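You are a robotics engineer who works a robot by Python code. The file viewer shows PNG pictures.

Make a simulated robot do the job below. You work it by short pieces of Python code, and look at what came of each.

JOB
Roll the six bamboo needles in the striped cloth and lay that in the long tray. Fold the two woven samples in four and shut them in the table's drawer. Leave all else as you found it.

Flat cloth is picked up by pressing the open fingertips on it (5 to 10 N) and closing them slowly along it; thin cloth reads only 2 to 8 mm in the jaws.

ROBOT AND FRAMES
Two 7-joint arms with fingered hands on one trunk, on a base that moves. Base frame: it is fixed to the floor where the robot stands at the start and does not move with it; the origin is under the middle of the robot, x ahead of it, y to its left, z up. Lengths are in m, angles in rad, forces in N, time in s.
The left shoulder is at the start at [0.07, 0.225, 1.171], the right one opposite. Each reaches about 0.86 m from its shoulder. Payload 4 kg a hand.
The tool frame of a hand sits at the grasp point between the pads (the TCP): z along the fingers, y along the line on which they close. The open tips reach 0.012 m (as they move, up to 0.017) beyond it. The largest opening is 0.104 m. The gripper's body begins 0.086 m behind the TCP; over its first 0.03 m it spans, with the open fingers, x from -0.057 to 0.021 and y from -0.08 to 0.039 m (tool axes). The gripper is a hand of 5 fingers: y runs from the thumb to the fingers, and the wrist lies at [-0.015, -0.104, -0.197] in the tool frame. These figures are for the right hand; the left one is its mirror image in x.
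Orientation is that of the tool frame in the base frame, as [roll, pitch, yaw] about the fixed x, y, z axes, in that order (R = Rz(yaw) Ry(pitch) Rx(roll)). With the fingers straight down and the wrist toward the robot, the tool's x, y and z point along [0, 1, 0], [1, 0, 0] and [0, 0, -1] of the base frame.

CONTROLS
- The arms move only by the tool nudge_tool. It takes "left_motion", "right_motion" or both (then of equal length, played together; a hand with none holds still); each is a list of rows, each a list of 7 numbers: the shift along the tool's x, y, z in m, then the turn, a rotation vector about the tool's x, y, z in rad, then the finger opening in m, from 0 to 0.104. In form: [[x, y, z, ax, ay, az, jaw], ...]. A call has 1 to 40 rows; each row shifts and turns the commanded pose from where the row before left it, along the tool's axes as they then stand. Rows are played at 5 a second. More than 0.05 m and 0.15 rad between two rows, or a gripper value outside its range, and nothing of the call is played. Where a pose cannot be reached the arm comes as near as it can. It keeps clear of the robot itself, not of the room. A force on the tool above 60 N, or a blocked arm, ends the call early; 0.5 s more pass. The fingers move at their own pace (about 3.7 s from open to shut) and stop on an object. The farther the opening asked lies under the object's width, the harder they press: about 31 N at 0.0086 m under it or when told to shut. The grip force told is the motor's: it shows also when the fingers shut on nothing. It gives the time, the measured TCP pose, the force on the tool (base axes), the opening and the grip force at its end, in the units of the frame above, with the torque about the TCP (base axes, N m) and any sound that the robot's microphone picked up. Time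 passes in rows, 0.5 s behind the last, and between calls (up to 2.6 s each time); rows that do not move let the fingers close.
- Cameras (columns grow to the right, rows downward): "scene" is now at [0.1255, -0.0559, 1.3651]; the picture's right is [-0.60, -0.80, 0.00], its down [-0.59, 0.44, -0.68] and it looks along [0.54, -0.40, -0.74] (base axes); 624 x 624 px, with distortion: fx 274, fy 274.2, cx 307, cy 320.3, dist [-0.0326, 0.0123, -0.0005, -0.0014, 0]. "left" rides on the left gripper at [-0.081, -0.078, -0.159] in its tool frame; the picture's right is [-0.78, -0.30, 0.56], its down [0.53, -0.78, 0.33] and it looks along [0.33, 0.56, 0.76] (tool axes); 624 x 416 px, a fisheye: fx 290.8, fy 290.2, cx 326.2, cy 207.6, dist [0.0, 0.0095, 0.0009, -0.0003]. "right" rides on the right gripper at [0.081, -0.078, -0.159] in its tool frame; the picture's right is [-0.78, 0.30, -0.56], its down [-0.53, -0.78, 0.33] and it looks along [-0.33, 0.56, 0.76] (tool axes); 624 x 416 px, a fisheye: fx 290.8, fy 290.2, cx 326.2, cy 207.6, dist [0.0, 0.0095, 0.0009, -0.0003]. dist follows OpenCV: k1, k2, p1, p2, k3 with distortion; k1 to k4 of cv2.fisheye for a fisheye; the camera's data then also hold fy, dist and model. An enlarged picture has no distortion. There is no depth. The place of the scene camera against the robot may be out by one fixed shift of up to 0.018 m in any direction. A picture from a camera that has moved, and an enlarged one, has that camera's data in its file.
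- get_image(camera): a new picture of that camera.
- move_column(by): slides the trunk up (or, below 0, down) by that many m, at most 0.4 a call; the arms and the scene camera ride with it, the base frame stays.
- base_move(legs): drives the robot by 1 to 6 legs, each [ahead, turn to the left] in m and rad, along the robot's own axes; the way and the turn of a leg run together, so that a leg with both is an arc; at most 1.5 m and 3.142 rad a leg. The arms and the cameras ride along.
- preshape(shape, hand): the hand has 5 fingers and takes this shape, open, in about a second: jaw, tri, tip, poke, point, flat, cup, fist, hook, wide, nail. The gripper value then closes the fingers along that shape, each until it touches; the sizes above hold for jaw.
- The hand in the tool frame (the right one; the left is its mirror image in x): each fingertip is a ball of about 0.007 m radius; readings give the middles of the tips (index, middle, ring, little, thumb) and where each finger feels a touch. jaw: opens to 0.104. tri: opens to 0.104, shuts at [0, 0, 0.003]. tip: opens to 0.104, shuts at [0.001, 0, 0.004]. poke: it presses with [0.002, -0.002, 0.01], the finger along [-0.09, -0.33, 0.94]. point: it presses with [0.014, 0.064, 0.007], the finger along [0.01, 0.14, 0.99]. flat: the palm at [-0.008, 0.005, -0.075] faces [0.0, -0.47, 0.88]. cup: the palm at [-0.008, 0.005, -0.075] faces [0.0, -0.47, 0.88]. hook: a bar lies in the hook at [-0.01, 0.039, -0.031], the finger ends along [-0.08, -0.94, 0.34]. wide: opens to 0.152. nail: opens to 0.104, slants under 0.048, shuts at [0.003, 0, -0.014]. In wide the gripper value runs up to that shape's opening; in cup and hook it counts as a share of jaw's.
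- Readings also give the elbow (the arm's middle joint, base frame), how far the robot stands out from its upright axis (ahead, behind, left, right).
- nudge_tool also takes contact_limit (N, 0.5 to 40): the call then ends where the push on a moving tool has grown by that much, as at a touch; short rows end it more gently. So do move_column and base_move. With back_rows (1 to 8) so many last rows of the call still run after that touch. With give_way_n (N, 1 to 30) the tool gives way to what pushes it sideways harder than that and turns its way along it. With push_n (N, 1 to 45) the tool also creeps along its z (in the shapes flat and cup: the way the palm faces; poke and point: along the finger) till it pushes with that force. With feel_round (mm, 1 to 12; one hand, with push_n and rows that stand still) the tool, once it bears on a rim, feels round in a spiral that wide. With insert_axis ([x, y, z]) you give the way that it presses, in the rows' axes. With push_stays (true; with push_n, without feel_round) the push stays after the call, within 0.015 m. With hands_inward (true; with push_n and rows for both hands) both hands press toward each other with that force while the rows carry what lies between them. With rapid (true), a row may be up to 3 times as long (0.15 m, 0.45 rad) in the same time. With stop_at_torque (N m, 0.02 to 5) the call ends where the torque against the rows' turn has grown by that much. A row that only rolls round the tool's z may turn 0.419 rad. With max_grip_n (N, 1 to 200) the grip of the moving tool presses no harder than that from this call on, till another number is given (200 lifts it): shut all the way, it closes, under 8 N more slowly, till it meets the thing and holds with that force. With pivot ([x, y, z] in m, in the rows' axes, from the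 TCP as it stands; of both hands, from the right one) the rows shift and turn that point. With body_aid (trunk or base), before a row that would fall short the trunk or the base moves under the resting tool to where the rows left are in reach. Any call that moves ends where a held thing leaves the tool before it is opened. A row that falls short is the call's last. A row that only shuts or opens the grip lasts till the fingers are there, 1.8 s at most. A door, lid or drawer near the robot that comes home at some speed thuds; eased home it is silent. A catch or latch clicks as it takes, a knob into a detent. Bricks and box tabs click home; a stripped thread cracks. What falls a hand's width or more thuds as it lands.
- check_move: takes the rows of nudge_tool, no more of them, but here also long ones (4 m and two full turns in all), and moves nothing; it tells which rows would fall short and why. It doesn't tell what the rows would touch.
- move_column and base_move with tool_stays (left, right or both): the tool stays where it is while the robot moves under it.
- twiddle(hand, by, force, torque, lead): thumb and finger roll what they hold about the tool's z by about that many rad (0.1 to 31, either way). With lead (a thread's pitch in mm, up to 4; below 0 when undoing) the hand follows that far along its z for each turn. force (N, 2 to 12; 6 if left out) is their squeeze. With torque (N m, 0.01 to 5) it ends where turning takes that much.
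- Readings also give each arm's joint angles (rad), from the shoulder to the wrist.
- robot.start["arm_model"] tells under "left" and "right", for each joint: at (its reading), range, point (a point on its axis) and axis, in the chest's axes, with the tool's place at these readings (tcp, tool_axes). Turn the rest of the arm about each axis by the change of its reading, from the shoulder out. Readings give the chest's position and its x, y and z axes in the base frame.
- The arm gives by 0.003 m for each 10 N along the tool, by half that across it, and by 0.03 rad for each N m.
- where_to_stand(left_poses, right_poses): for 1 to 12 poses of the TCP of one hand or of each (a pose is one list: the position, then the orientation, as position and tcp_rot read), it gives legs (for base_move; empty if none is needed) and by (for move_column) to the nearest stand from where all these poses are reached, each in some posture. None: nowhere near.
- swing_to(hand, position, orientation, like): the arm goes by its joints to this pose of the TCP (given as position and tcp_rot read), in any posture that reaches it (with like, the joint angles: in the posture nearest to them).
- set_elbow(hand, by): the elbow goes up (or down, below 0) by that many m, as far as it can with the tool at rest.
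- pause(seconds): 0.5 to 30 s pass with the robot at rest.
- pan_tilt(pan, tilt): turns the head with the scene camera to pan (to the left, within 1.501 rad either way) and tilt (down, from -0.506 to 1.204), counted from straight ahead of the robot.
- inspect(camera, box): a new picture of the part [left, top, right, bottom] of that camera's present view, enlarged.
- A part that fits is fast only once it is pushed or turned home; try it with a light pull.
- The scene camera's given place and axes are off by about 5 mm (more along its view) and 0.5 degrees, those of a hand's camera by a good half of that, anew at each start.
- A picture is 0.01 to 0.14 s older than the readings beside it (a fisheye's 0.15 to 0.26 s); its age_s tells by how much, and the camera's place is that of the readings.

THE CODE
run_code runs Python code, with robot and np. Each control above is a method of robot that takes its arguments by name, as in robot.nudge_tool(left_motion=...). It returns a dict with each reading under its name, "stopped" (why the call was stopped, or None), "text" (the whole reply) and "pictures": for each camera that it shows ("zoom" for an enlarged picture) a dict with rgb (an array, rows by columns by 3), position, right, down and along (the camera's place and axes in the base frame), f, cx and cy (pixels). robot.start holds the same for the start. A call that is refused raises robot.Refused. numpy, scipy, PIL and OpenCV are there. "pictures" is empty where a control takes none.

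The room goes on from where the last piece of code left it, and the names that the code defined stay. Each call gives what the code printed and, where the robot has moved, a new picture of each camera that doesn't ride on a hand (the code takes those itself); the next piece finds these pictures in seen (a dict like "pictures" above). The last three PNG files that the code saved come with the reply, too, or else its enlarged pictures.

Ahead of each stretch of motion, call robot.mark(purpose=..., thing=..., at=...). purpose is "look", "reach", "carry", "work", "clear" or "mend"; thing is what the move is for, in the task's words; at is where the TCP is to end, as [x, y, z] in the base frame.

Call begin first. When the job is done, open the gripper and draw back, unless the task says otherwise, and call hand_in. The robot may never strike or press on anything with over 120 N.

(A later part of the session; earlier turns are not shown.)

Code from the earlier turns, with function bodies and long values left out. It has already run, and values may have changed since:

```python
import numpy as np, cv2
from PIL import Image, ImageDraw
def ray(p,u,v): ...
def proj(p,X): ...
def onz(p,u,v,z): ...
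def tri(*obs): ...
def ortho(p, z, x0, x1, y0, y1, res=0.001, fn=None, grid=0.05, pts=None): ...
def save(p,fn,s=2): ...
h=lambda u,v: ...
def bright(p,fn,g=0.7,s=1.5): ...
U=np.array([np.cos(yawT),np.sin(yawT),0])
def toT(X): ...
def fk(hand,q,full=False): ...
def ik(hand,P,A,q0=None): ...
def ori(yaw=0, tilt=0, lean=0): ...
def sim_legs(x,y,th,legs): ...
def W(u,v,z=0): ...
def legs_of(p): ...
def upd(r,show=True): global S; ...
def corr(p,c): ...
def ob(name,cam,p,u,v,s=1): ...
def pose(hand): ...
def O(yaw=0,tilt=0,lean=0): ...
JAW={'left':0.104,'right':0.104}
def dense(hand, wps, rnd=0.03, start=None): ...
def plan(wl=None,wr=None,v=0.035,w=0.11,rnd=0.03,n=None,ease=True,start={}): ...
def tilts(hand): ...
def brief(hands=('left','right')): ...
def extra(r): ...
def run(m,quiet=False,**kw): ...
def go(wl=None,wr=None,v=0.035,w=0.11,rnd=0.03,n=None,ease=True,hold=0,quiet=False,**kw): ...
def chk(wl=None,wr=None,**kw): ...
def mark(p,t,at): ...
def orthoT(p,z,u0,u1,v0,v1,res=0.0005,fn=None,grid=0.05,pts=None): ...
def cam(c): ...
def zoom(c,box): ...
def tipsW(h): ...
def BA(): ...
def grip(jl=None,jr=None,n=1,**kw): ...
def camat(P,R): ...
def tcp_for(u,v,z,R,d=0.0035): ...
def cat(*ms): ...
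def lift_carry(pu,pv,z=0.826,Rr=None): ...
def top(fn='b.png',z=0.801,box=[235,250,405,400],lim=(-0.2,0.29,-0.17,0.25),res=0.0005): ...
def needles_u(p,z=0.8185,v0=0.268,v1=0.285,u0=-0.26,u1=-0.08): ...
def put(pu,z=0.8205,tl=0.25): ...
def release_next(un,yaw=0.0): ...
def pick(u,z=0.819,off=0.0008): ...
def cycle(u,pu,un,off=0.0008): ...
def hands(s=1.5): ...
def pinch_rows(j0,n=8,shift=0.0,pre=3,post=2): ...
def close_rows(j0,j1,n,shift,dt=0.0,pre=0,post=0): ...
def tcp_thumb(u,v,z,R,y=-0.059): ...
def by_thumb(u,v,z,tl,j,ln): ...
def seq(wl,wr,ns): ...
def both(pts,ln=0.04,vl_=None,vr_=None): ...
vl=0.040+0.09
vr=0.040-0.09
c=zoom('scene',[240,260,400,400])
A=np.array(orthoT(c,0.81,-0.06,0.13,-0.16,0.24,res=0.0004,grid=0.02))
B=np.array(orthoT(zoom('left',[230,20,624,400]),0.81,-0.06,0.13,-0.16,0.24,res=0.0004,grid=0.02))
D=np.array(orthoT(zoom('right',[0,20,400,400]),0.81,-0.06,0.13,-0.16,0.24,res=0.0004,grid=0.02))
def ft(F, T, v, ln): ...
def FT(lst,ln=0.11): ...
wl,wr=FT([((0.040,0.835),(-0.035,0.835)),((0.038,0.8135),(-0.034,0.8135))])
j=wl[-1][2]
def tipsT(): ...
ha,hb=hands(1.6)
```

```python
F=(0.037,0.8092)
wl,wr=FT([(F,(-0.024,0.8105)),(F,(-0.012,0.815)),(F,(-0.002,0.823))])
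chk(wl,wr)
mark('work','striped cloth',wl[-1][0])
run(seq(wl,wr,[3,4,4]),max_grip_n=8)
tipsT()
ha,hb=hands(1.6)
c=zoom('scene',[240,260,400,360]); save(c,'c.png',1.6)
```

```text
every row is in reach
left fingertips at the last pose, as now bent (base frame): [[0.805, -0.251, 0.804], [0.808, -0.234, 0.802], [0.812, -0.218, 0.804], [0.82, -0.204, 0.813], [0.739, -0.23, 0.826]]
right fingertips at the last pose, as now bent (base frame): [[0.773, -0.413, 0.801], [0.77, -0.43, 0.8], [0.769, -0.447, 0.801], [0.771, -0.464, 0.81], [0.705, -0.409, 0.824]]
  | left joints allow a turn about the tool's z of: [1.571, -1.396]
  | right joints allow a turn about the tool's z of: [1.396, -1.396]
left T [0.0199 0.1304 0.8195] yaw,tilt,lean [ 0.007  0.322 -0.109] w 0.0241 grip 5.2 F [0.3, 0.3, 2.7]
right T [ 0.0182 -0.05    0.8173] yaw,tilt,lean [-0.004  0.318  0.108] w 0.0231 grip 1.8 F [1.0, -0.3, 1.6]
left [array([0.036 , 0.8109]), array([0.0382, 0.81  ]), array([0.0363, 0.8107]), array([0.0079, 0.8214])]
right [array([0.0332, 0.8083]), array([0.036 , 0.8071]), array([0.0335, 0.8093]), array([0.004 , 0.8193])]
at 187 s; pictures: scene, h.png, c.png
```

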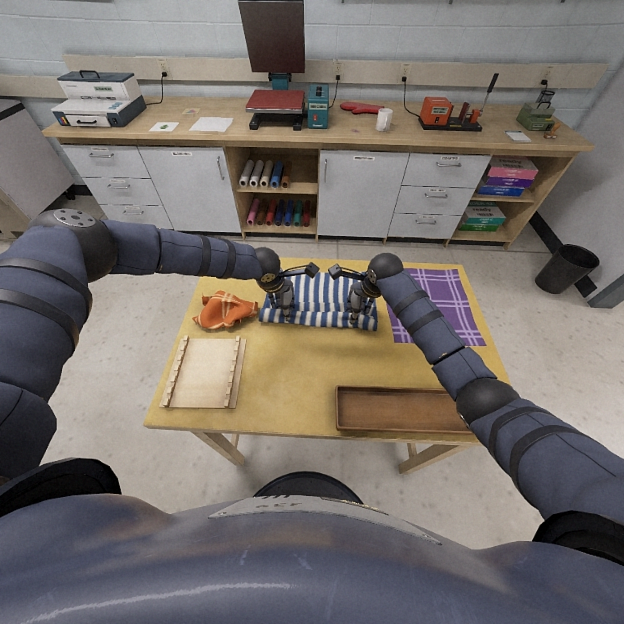

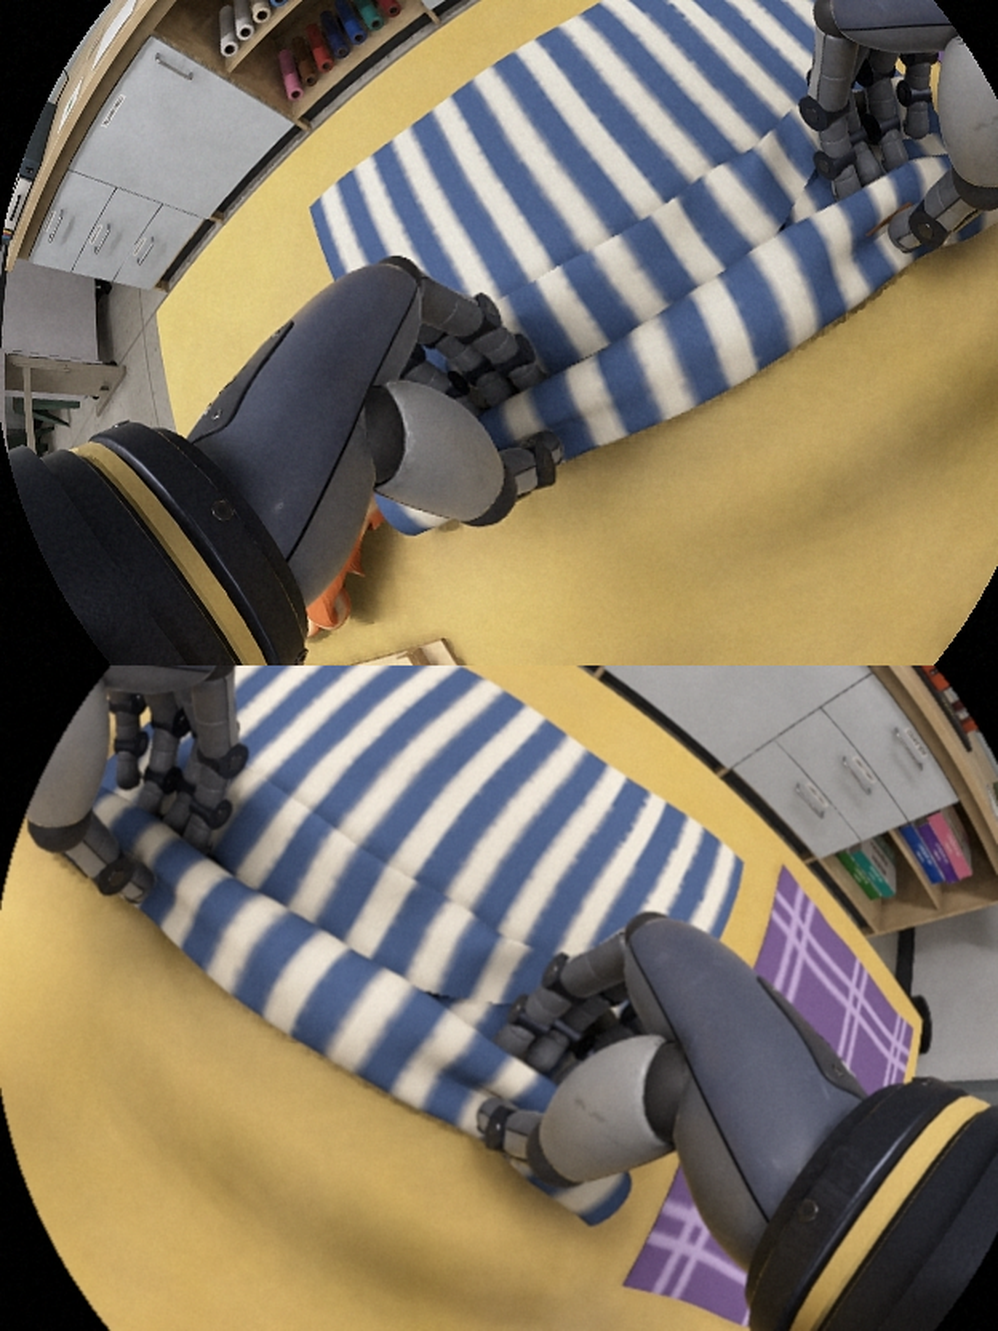

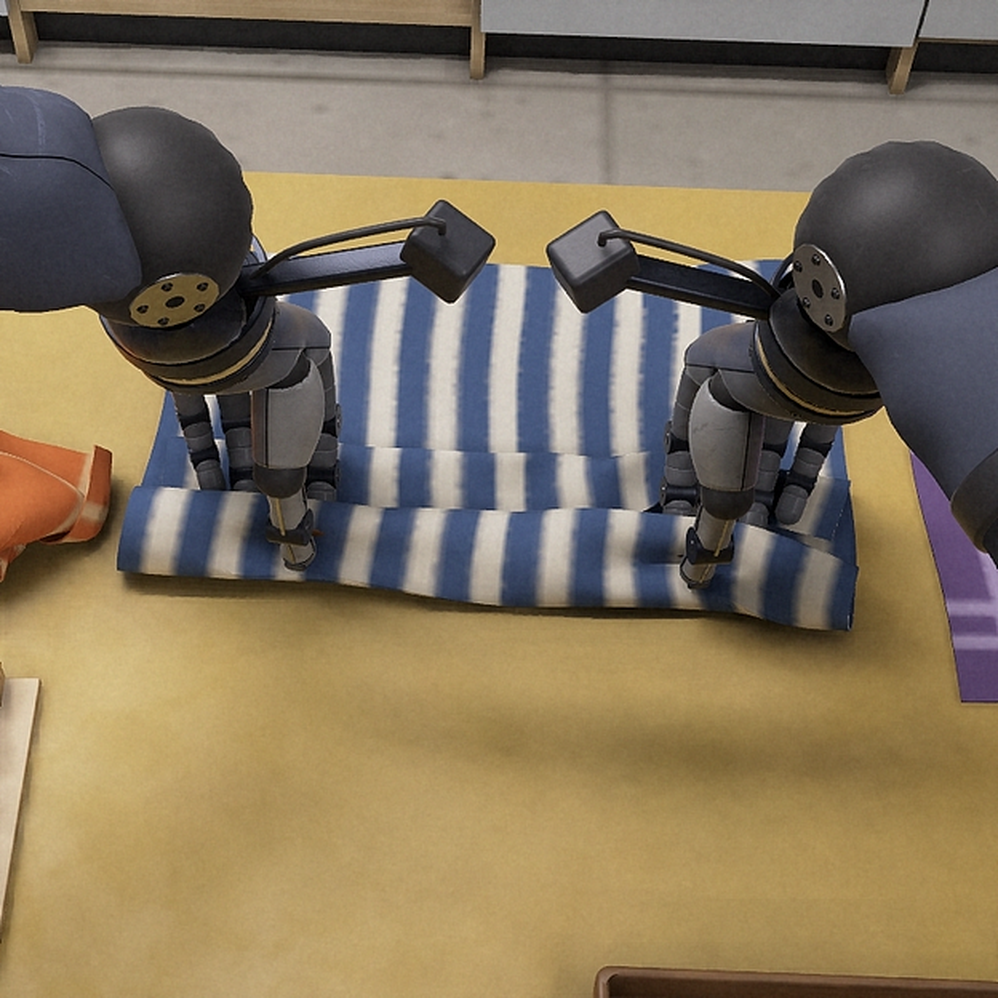

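```python
wl,wr=FT([((0.055,0.818),(0.010,0.825)),((0.085,0.820),(0.028,0.826)),((0.112,0.820),(0.048,0.825))])
chk(wl,wr)
mark('work','striped cloth',wl[-1][0])
run(seq(wl,wr,[4,5,5]))
tipsT()
ha,hb=hands(1.6)
c=zoom('scene',[240,260,400,360]); save(c,'c.png',1.6)
```

```text
every row is in reach
left fingertips at the last pose, as now bent (base frame): [[0.85, -0.258, 0.821], [0.853, -0.242, 0.819], [0.852, -0.225, 0.82], [0.858, -0.209, 0.831], [0.816, -0.246, 0.822]]
right fingertips at the last pose, as now bent (base frame): [[0.819, -0.423, 0.82], [0.819, -0.439, 0.819], [0.811, -0.456, 0.82], [0.81, -0.473, 0.83], [0.786, -0.423, 0.822]]
  | left joints allow a turn about the tool's z of: [0.349, -1.396]
  | right joints allow a turn about the tool's z of: [1.396, -1.222]
left T [0.0791 0.1299 0.8252] yaw,tilt,lean [-0.     0.065 -0.108] w 0.05 grip 0.1 F [-0.7, -0.6, 3.6]
right T [ 0.079  -0.0506  0.8239] yaw,tilt,lean [0.006 0.071 0.115] w 0.0479 grip 0.0 F [0.5, 0.4, -0.8]
left [array([0.111 , 0.8191]), array([0.1102, 0.8177]), array([0.1102, 0.8202]), array([0.0453, 0.8245])]
right [array([0.1099, 0.8179]), array([0.1097, 0.8163]), array([0.1112, 0.8188]), array([0.0469, 0.8231])]
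at 193 s; pictures: scene, h.png, c.png
```

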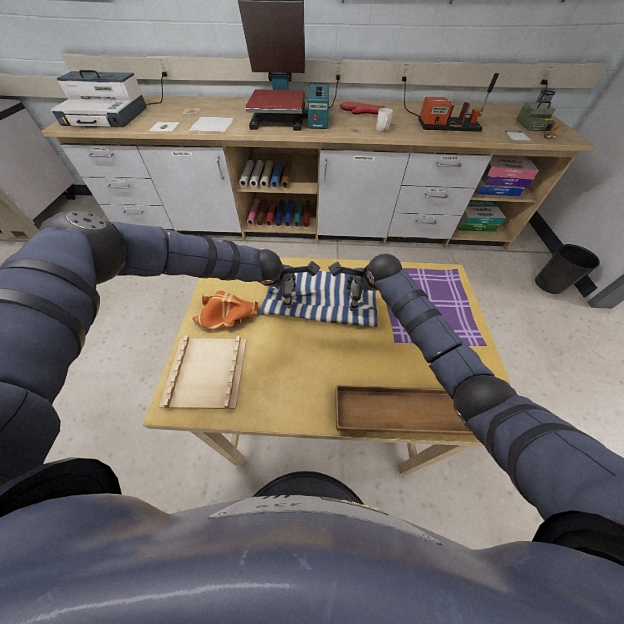

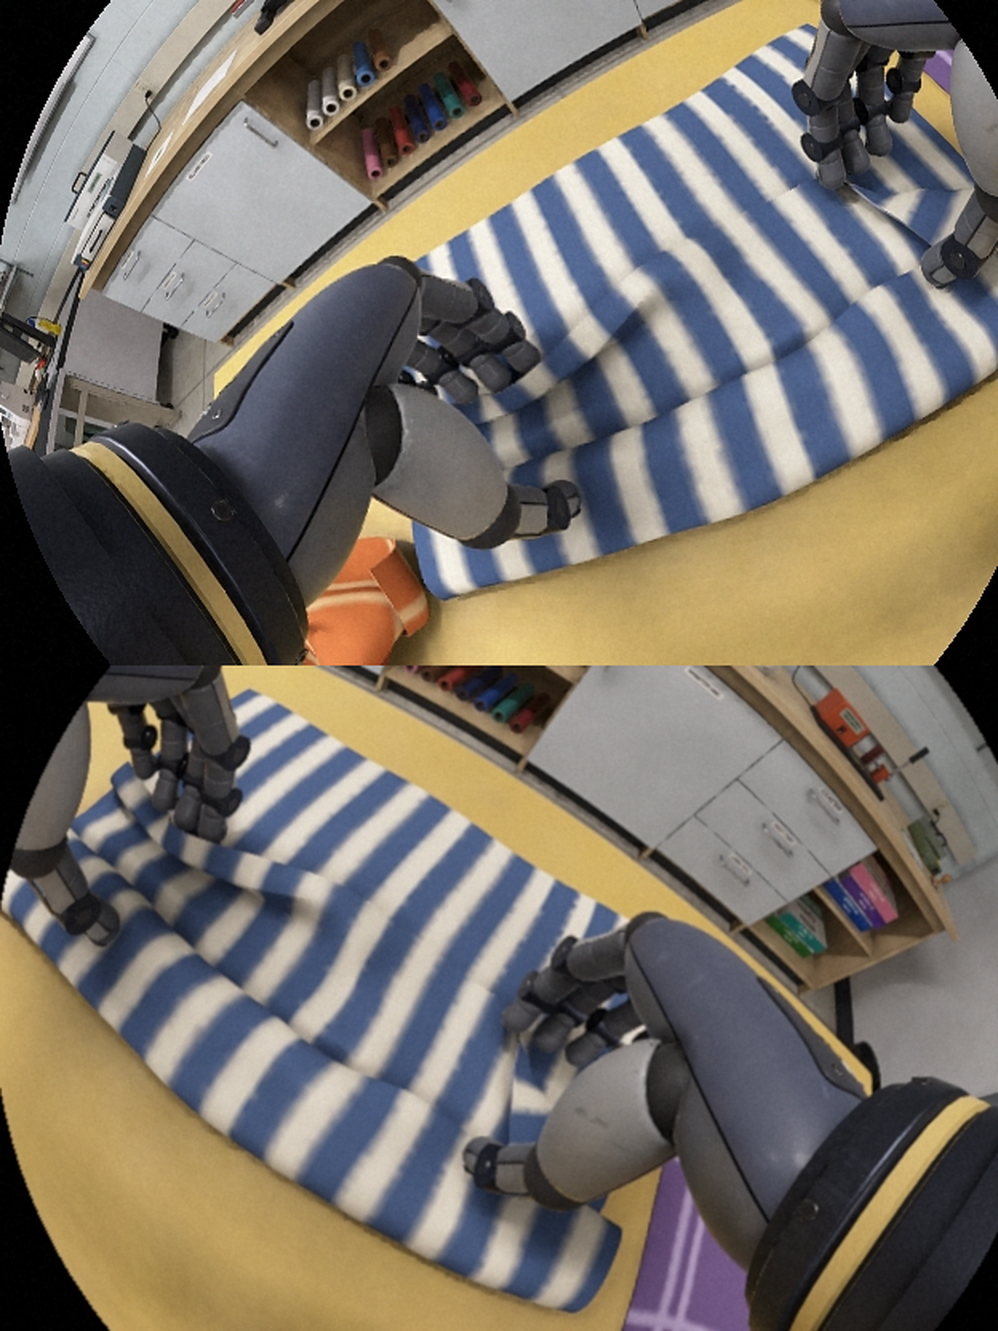

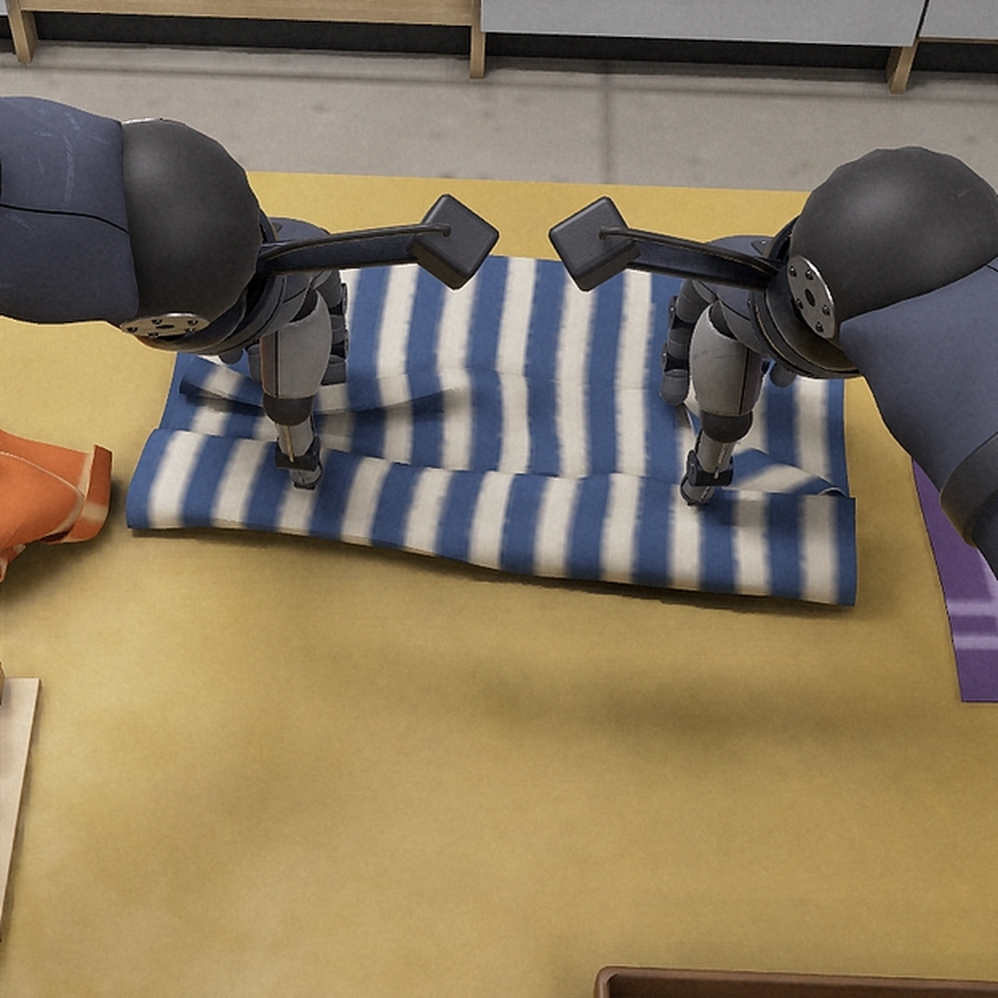

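```python
def three(u0,u1,z=0.81,v0=-0.16,v1=0.24,res=0.0004,box=[240,250,400,380]):
    A=np.array(orthoT(zoom('scene',box),z,u0,u1,v0,v1,res=res,grid=0.02))
    B=np.array(orthoT(cam('left'),z,u0,u1,v0,v1,res=res,grid=0.02))
    D=np.array(orthoT(cam('right'),z,u0,u1,v0,v1,res=res,grid=0.02))
    Image.fromarray(np.concatenate([A,B,D],0)).save('a.png')
three(-0.02,0.16)
b=zoom('left',[440,80,624,290]); save(b,'b.png',1.4)
b=zoom('right',[0,60,200,270]); save(b,'c.png',1.4)
```

```text
at 193 s; pictures: a.png, b.png, c.png
```

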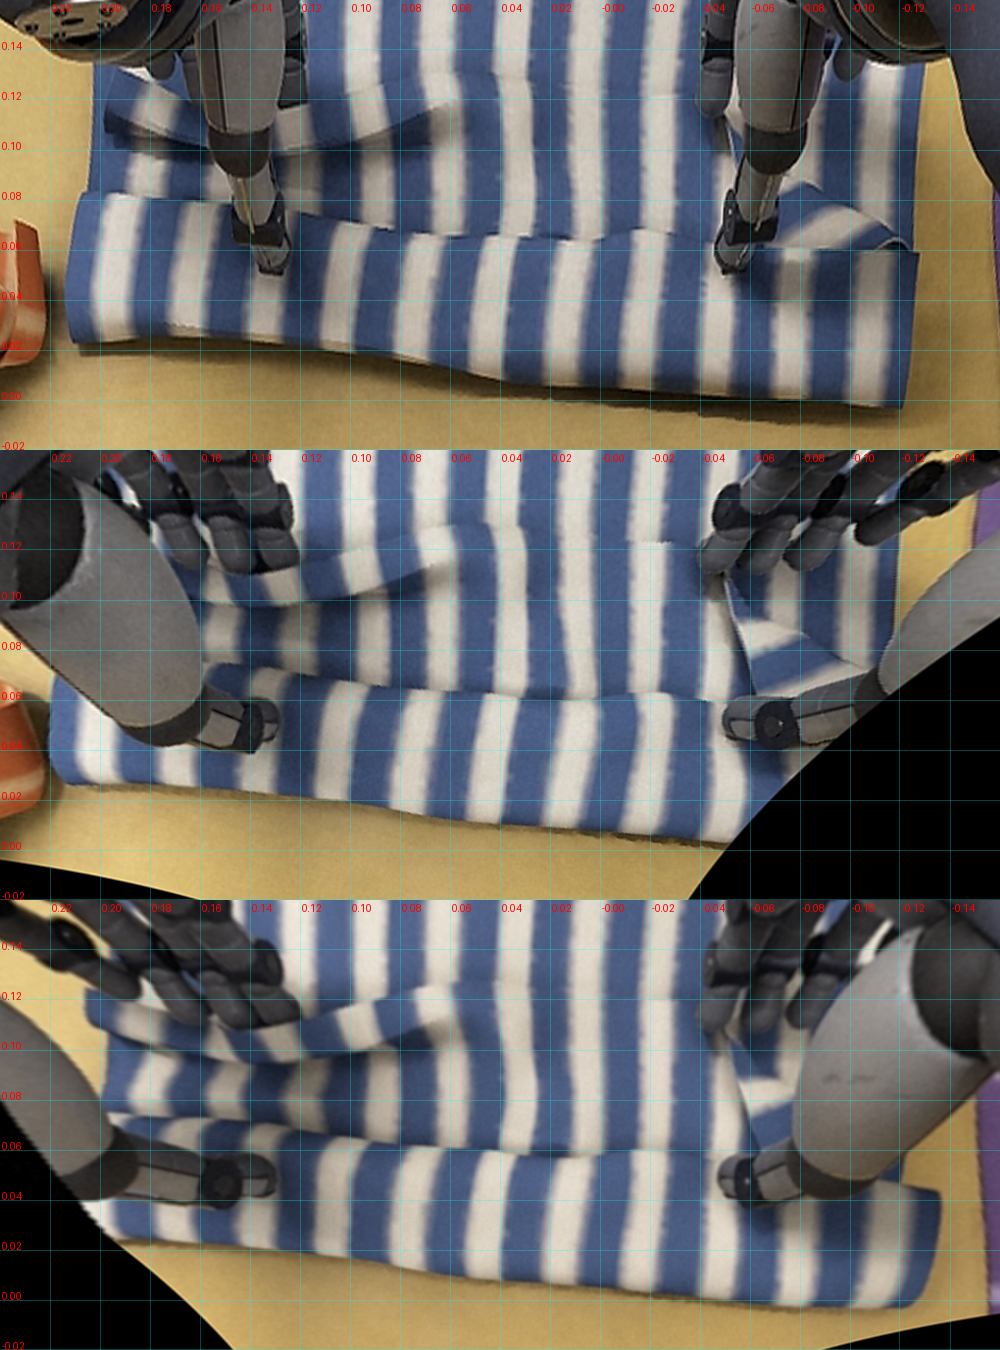

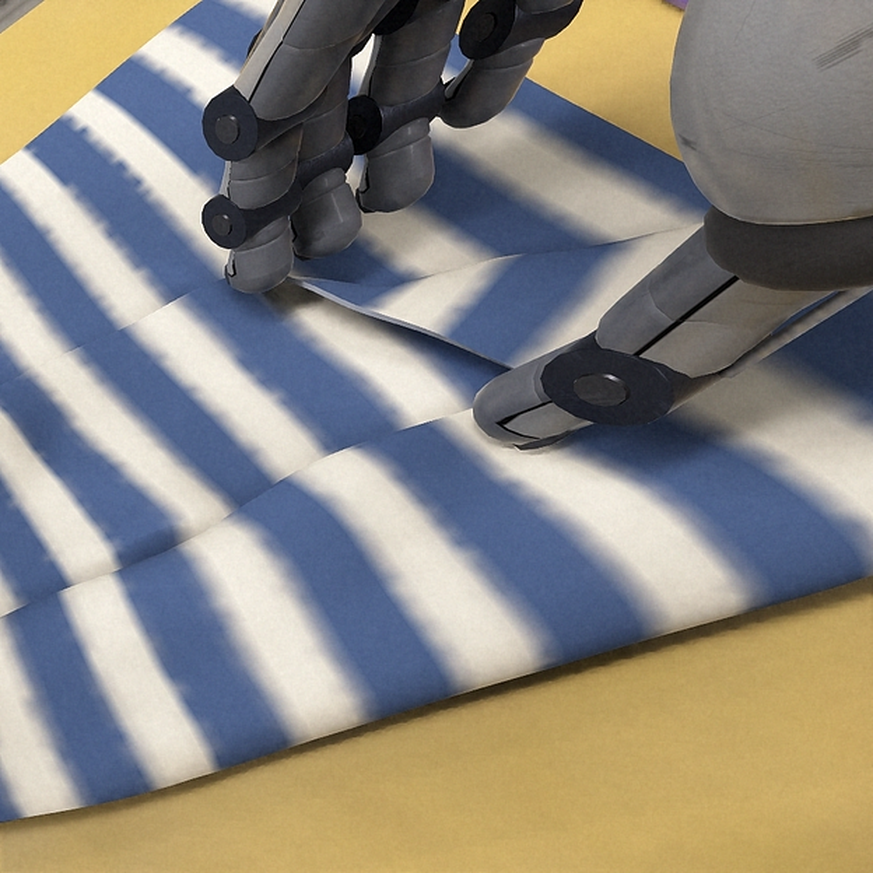

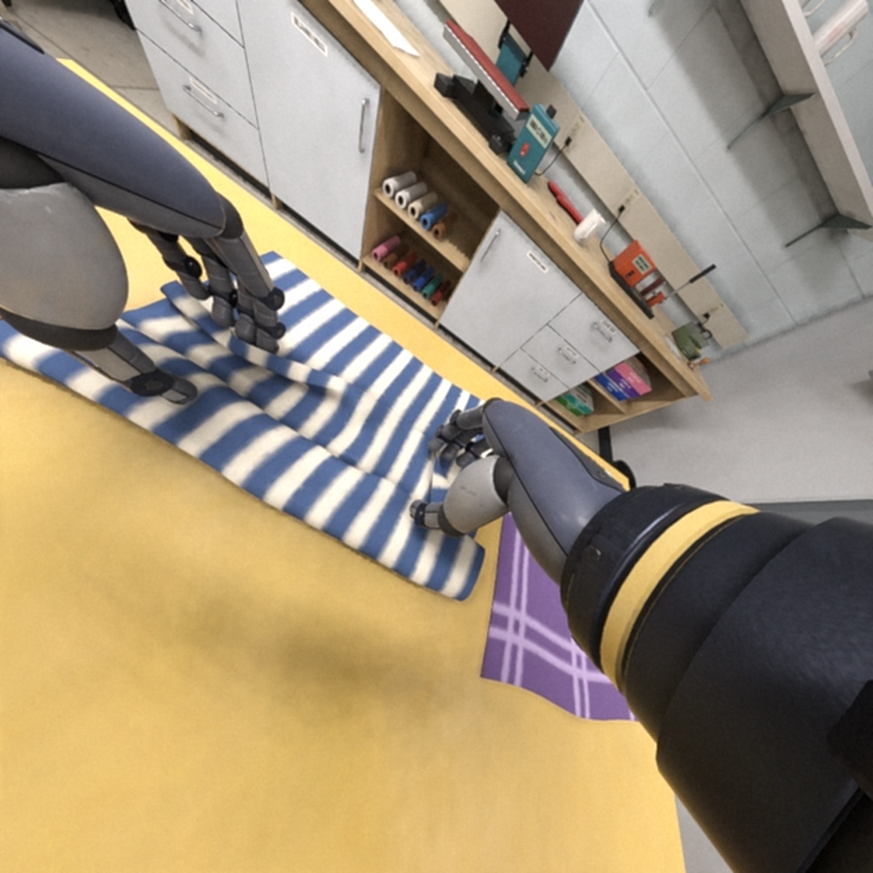

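```python
def FT2(L,Rr,ln=0.11): return [ft(F,T,vl,-ln) for F,T in L],[ft(F,T,vr,ln) for F,T in Rr]
wl,wr=FT2([((0.108,0.833),(0.04,0.840)),((0.089,0.832),(0.010,0.836)),((0.085,0.8115),(0.008,0.8115))],
          [((0.105,0.833),(0.035,0.840)),((0.074,0.832),(-0.013,0.836)),((0.070,0.8115),(-0.014,0.8115))])
mark('reach','striped cloth',wl[-1][0])
go(wl,wr,n=10,rnd=0.008,ease=False,quiet=True)
run({'left_motion':[[0,0,0,0,0,0,wl[-1][2]]]*3,'right_motion':[[0,0,0,0,0,0,wr[-1][2]]]*3},push_n=3.5,quiet=True)
tipsT()
Fl=(0.083,0.8095); Fr=(0.069,0.8088)
wl,wr=FT2([(Fl,(0.020,0.8105)),(Fl,(0.032,0.814)),(Fl,(0.039,0.819))],[(Fr,(0.002,0.810)),(Fr,(0.017,0.8135)),(Fr,(0.025,0.8185))])
mark('work','striped cloth',wl[-1][0])
run(seq(wl,wr,[4,4,3]),max_grip_n=8)
tipsT()
ha,hb=hands(1.6)
```

```text
left [array([0.0848, 0.8119]), array([0.085 , 0.8111]), array([0.0844, 0.8127]), array([0.008 , 0.8113])]
right [array([0.0702, 0.8113]), array([0.0702, 0.81  ]), array([0.0709, 0.8102]), array([-0.0132,  0.809 ])]
  | left joints allow a turn about the tool's z of: [0.349, -1.396]
  | right joints allow a turn about the tool's z of: [1.396, -1.396]
left T [0.0622 0.1308 0.8172] yaw,tilt,lean [-0.001  0.188 -0.115] w 0.0287 grip 2.6 F [1.5, -0.2, 3.2]
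right T [ 0.0475 -0.0497  0.8165] yaw,tilt,lean [0.002 0.197 0.106] w 0.0255 grip 2.6 F [0.4, -1.4, 2.7]
left [array([0.0796, 0.8115]), array([0.082 , 0.8092]), array([0.0802, 0.81  ]), array([0.0451, 0.8183])]
right [array([0.0636, 0.81  ]), array([0.0677, 0.8081]), array([0.0652, 0.8095]), array([0.0345, 0.818 ])]
at 200 s; pictures: scene, h.png
```

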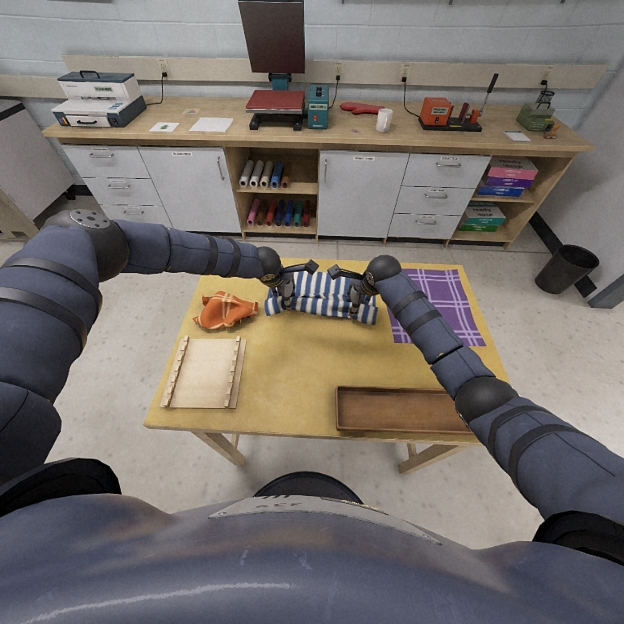

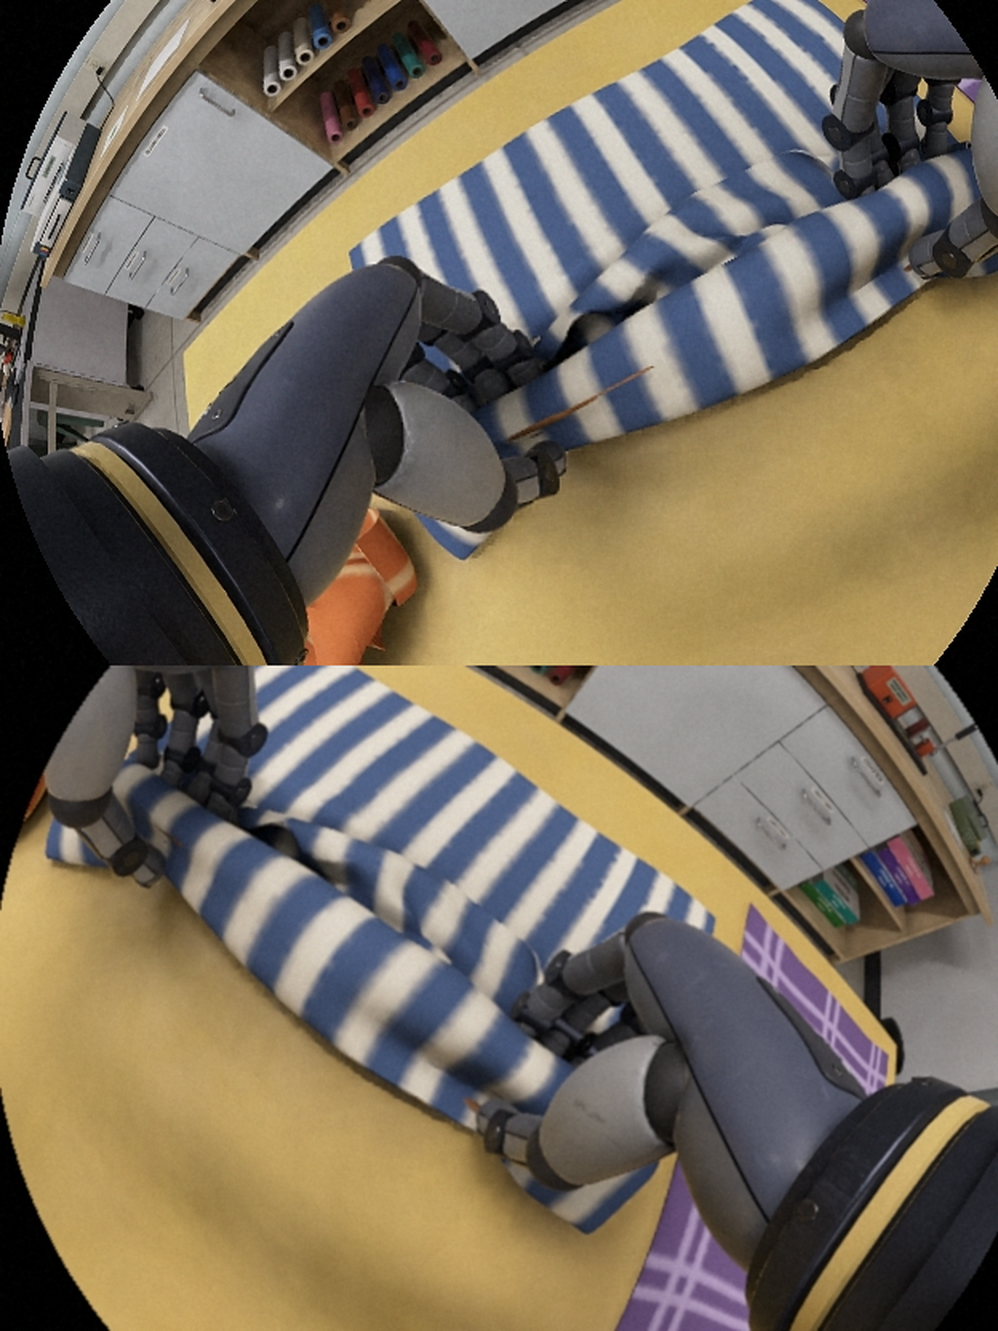

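```python
Pl,Ql=pose('left'); Pr,Qr=pose('right')
mark('work','striped cloth',Pl-0.125*U)
go([(Pl-0.125*U+[0,0,0.0004],Ql,JAW['left'])],[(Pr-0.115*U+[0,0,0.0004],Qr,JAW['right'])],v=0.012)
tipsT()
ha,hb=hands(1.6)
c=zoom('scene',[240,270,400,380]); save(c,'c.png',1.6)
```

```text
| left joints allow a turn about the tool's z of: [0.698, -2.269]
  | right joints allow a turn about the tool's z of: [1.222, -2.618]
left T [-0.0631  0.1303  0.8184] yaw,tilt,lean [-0.002  0.188 -0.117] w 0.0241 grip 0.4 F [0.1, 0.4, 2.1]
right T [-0.0674 -0.05    0.8167] yaw,tilt,lean [0.002 0.195 0.106] w 0.0259 grip 0.8 F [1.8, -1.1, 3.0]
left [array([-0.0453,  0.8117]), array([-0.0431,  0.8093]), array([-0.0476,  0.8117]), array([-0.0813,  0.8188])]
right [array([-0.0493,  0.8098]), array([-0.0471,  0.8084]), array([-0.0518,  0.8103]), array([-0.0856,  0.8181])]
at 203 s; pictures: scene, h.png, c.png
```

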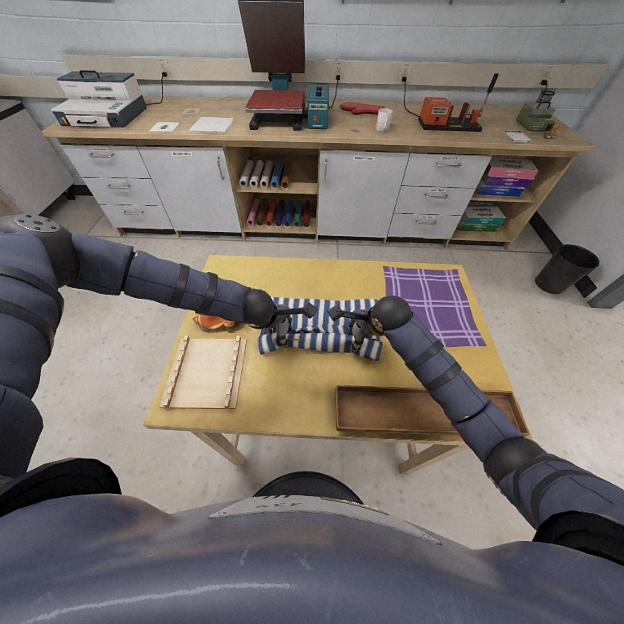

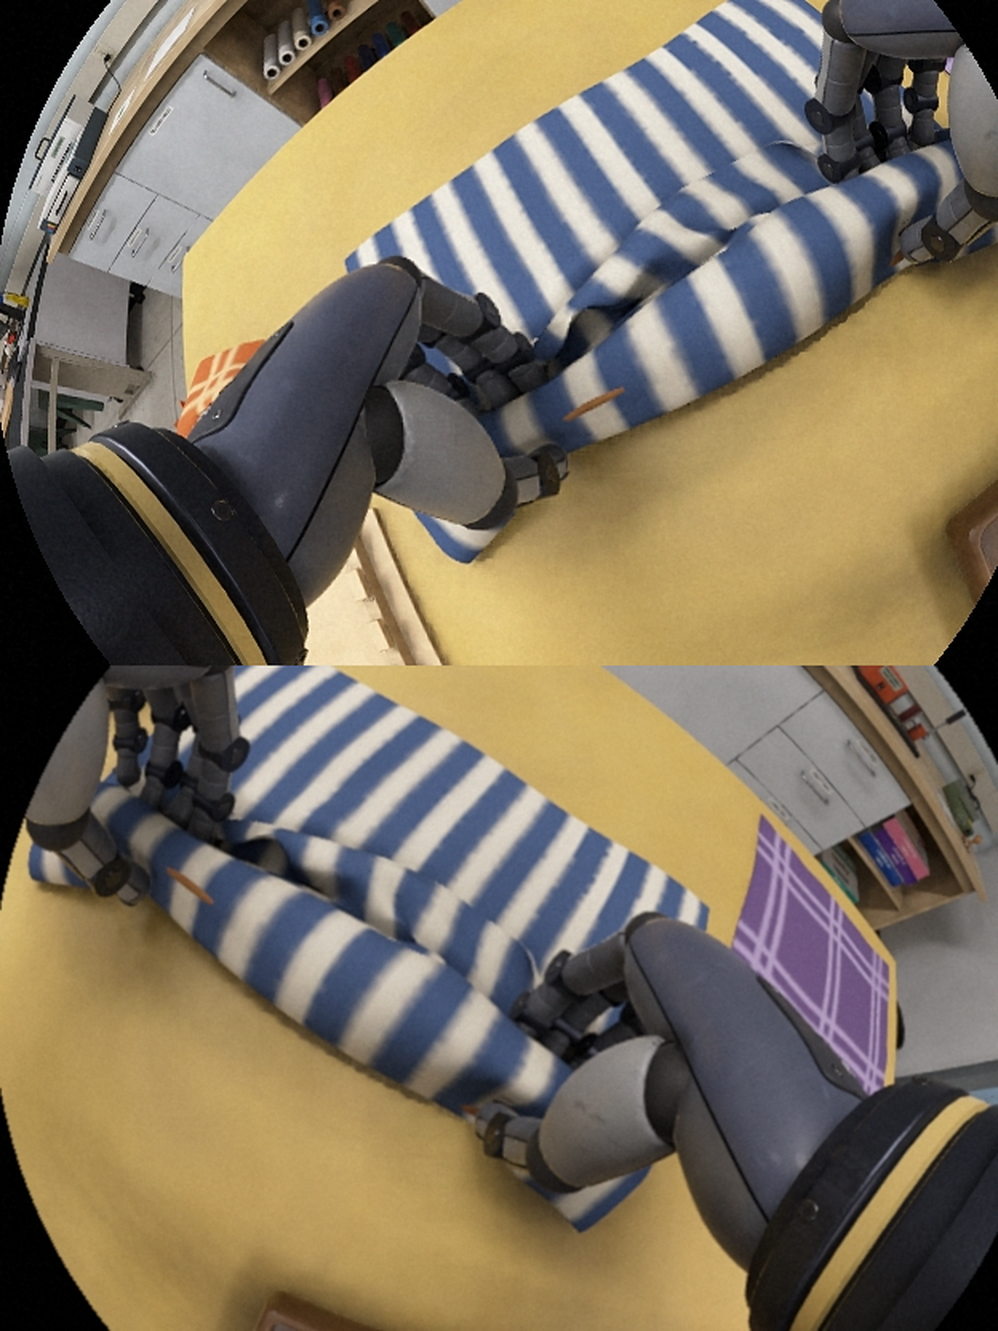

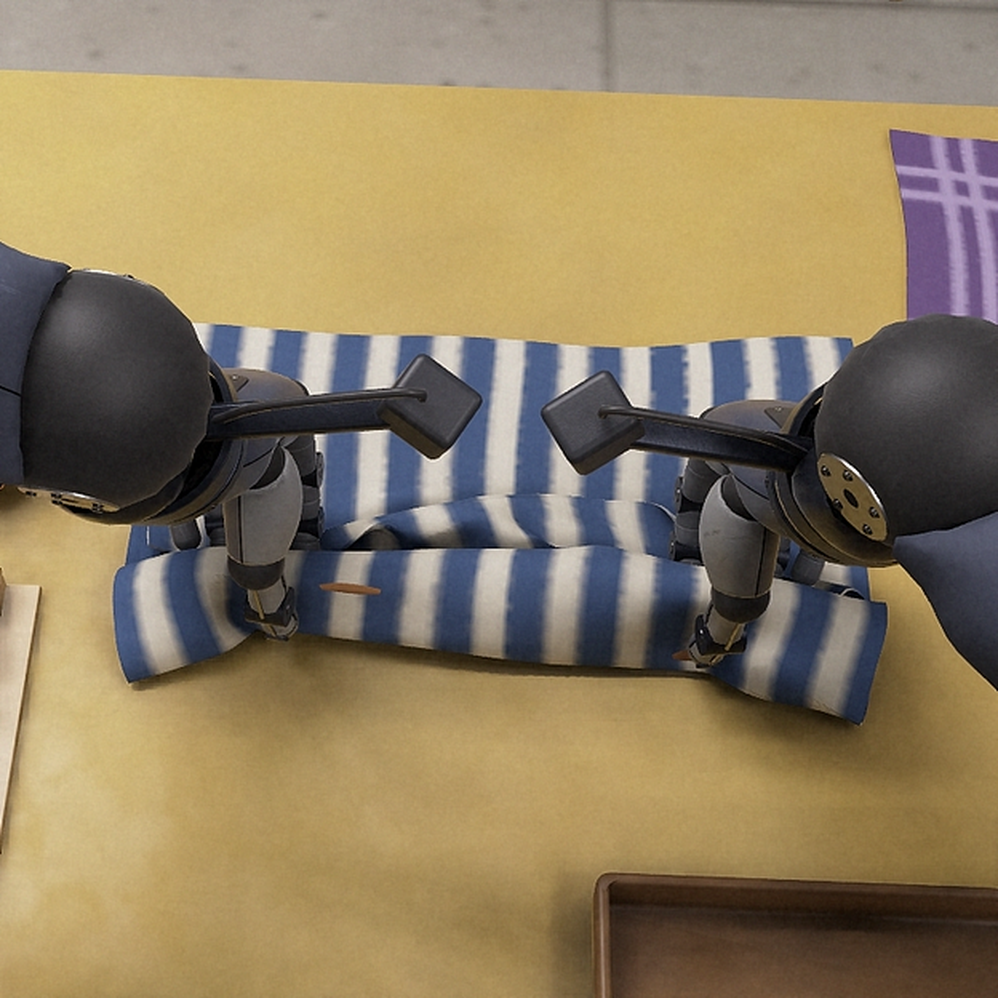

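```python
L=[((-0.029,0.819),(-0.075,0.826)),((-0.005,0.832),(-0.057,0.831)),((0.03,0.835),(-0.03,0.830)),((0.055,0.833),(-0.008,0.827))]
Rr_=[((-0.032,0.819),(-0.078,0.826)),((-0.005,0.832),(-0.058,0.831)),((0.03,0.835),(-0.028,0.829)),((0.058,0.833),(-0.004,0.826))]
wl,wr=FT2(L,Rr_)
mark('work','striped cloth',wl[-1][0])
run(seq(wl,wr,[4,4,5,4]))
tipsT()
ha,hb=hands(1.6)
three(-0.09,0.13,res=0.0005,box=[240,270,400,380])
```

```text
| left joints allow a turn about the tool's z of: [2.793, -2.443]
  | right joints allow a turn about the tool's z of: [1.222, -2.443]
left T [0.0233 0.1311 0.832 ] yaw,tilt,lean [ 0.002 -0.104 -0.104] w 0.0473 grip 0.1 F [-1.3, 0.1, -0.3]
right T [ 0.0256 -0.0516  0.8302] yaw,tilt,lean [-0.001 -0.123  0.113] w 0.0479 grip 0.1 F [-0.8, -0.6, -0.7]
left [array([0.0538, 0.8318]), array([0.0541, 0.8308]), array([0.0553, 0.8325]), array([-0.0076,  0.8259])]
right [array([0.0559, 0.8304]), array([0.0567, 0.8285]), array([0.057 , 0.8295]), array([-0.0062,  0.8245])]
at 208 s; pictures: scene, h.png, a.png
```

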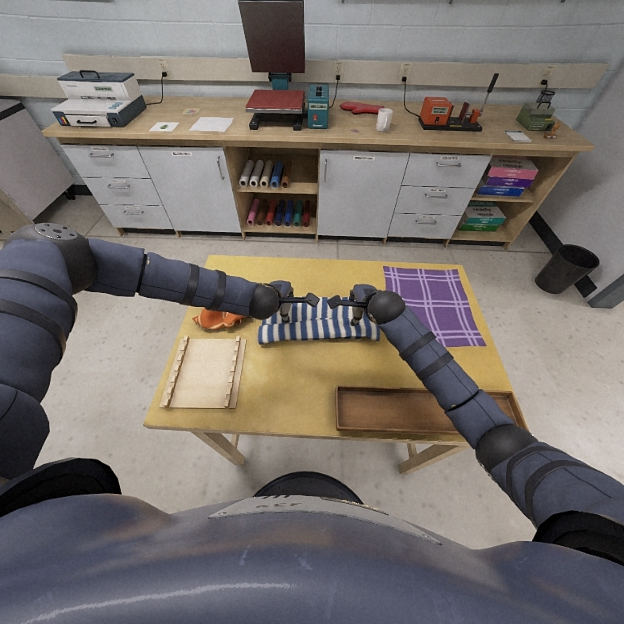

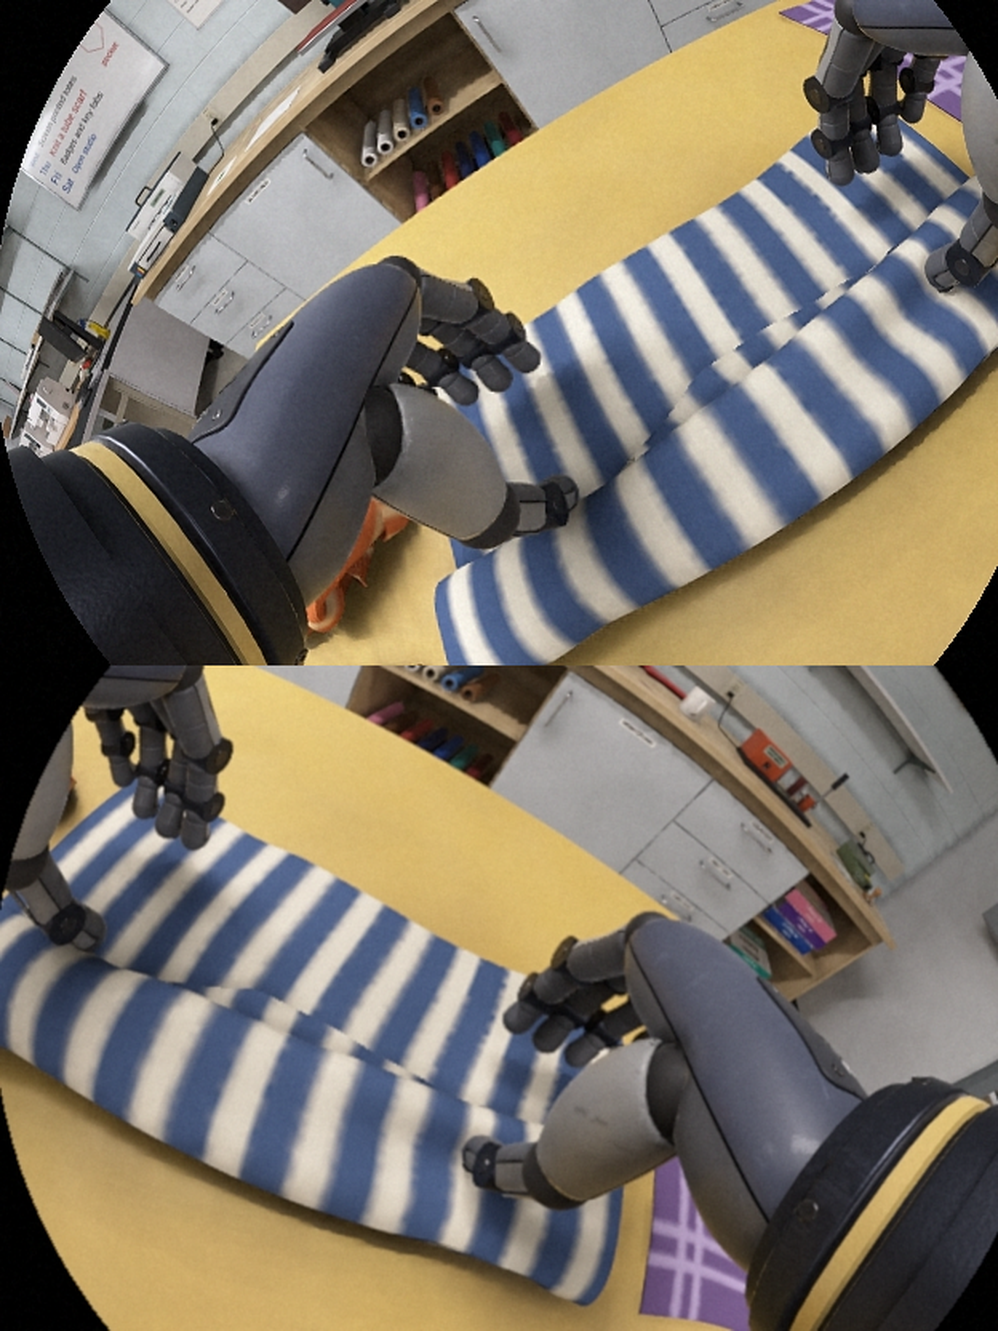

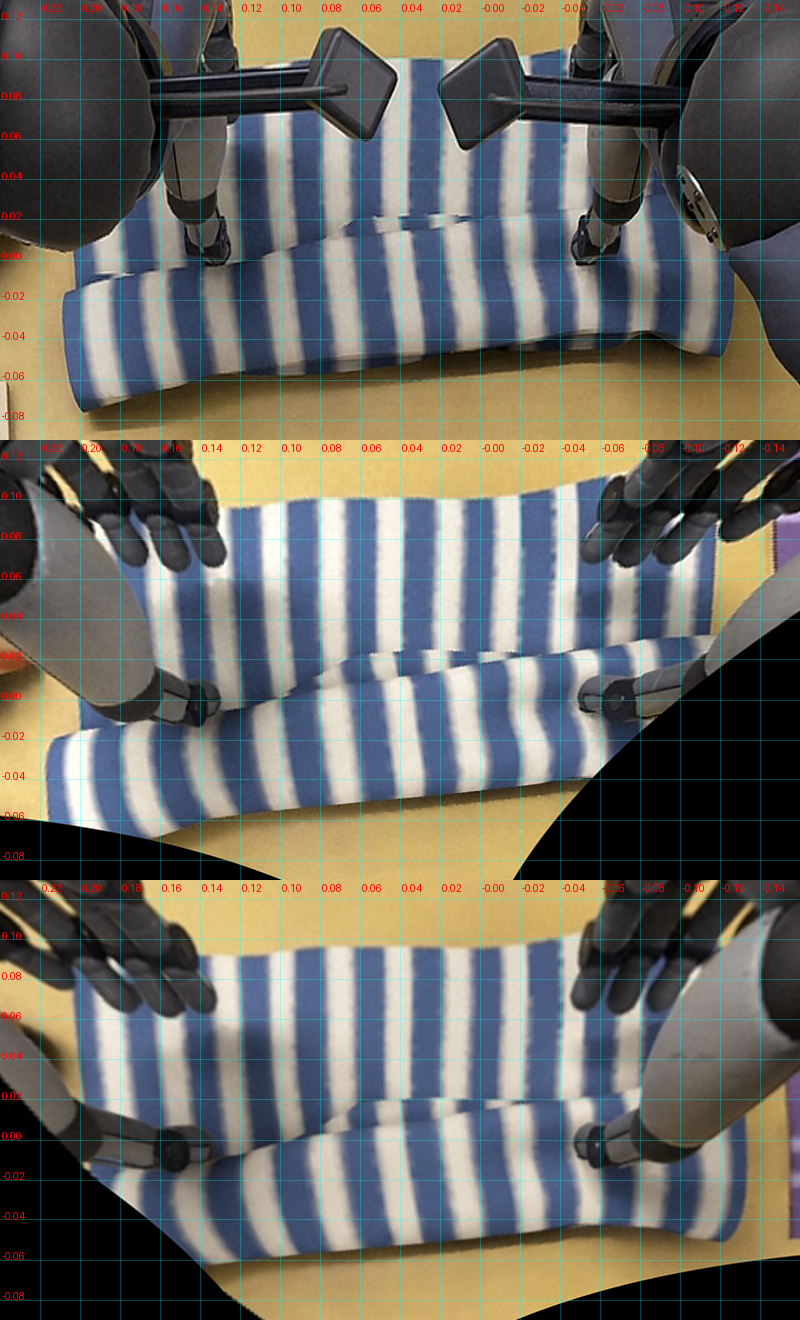

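```python
import inspect
print(tipsT())
```

```text
left [array([0.0538, 0.8318]), array([0.0541, 0.8308]), array([0.0553, 0.8325]), array([-0.0076,  0.8259])]
right [array([0.0559, 0.8304]), array([0.0567, 0.8285]), array([0.057 , 0.8295]), array([-0.0062,  0.8245])]
None
at 208 s; pictures: none, as the robot has not moved
```

```python
three(-0.10,0.14)
a,b=hands(1.5)
save(zoom('scene',[200,220,440,420]),'z.png',1.5)
```

```text
at 208 s; pictures: a.png, h.png, z.png
```

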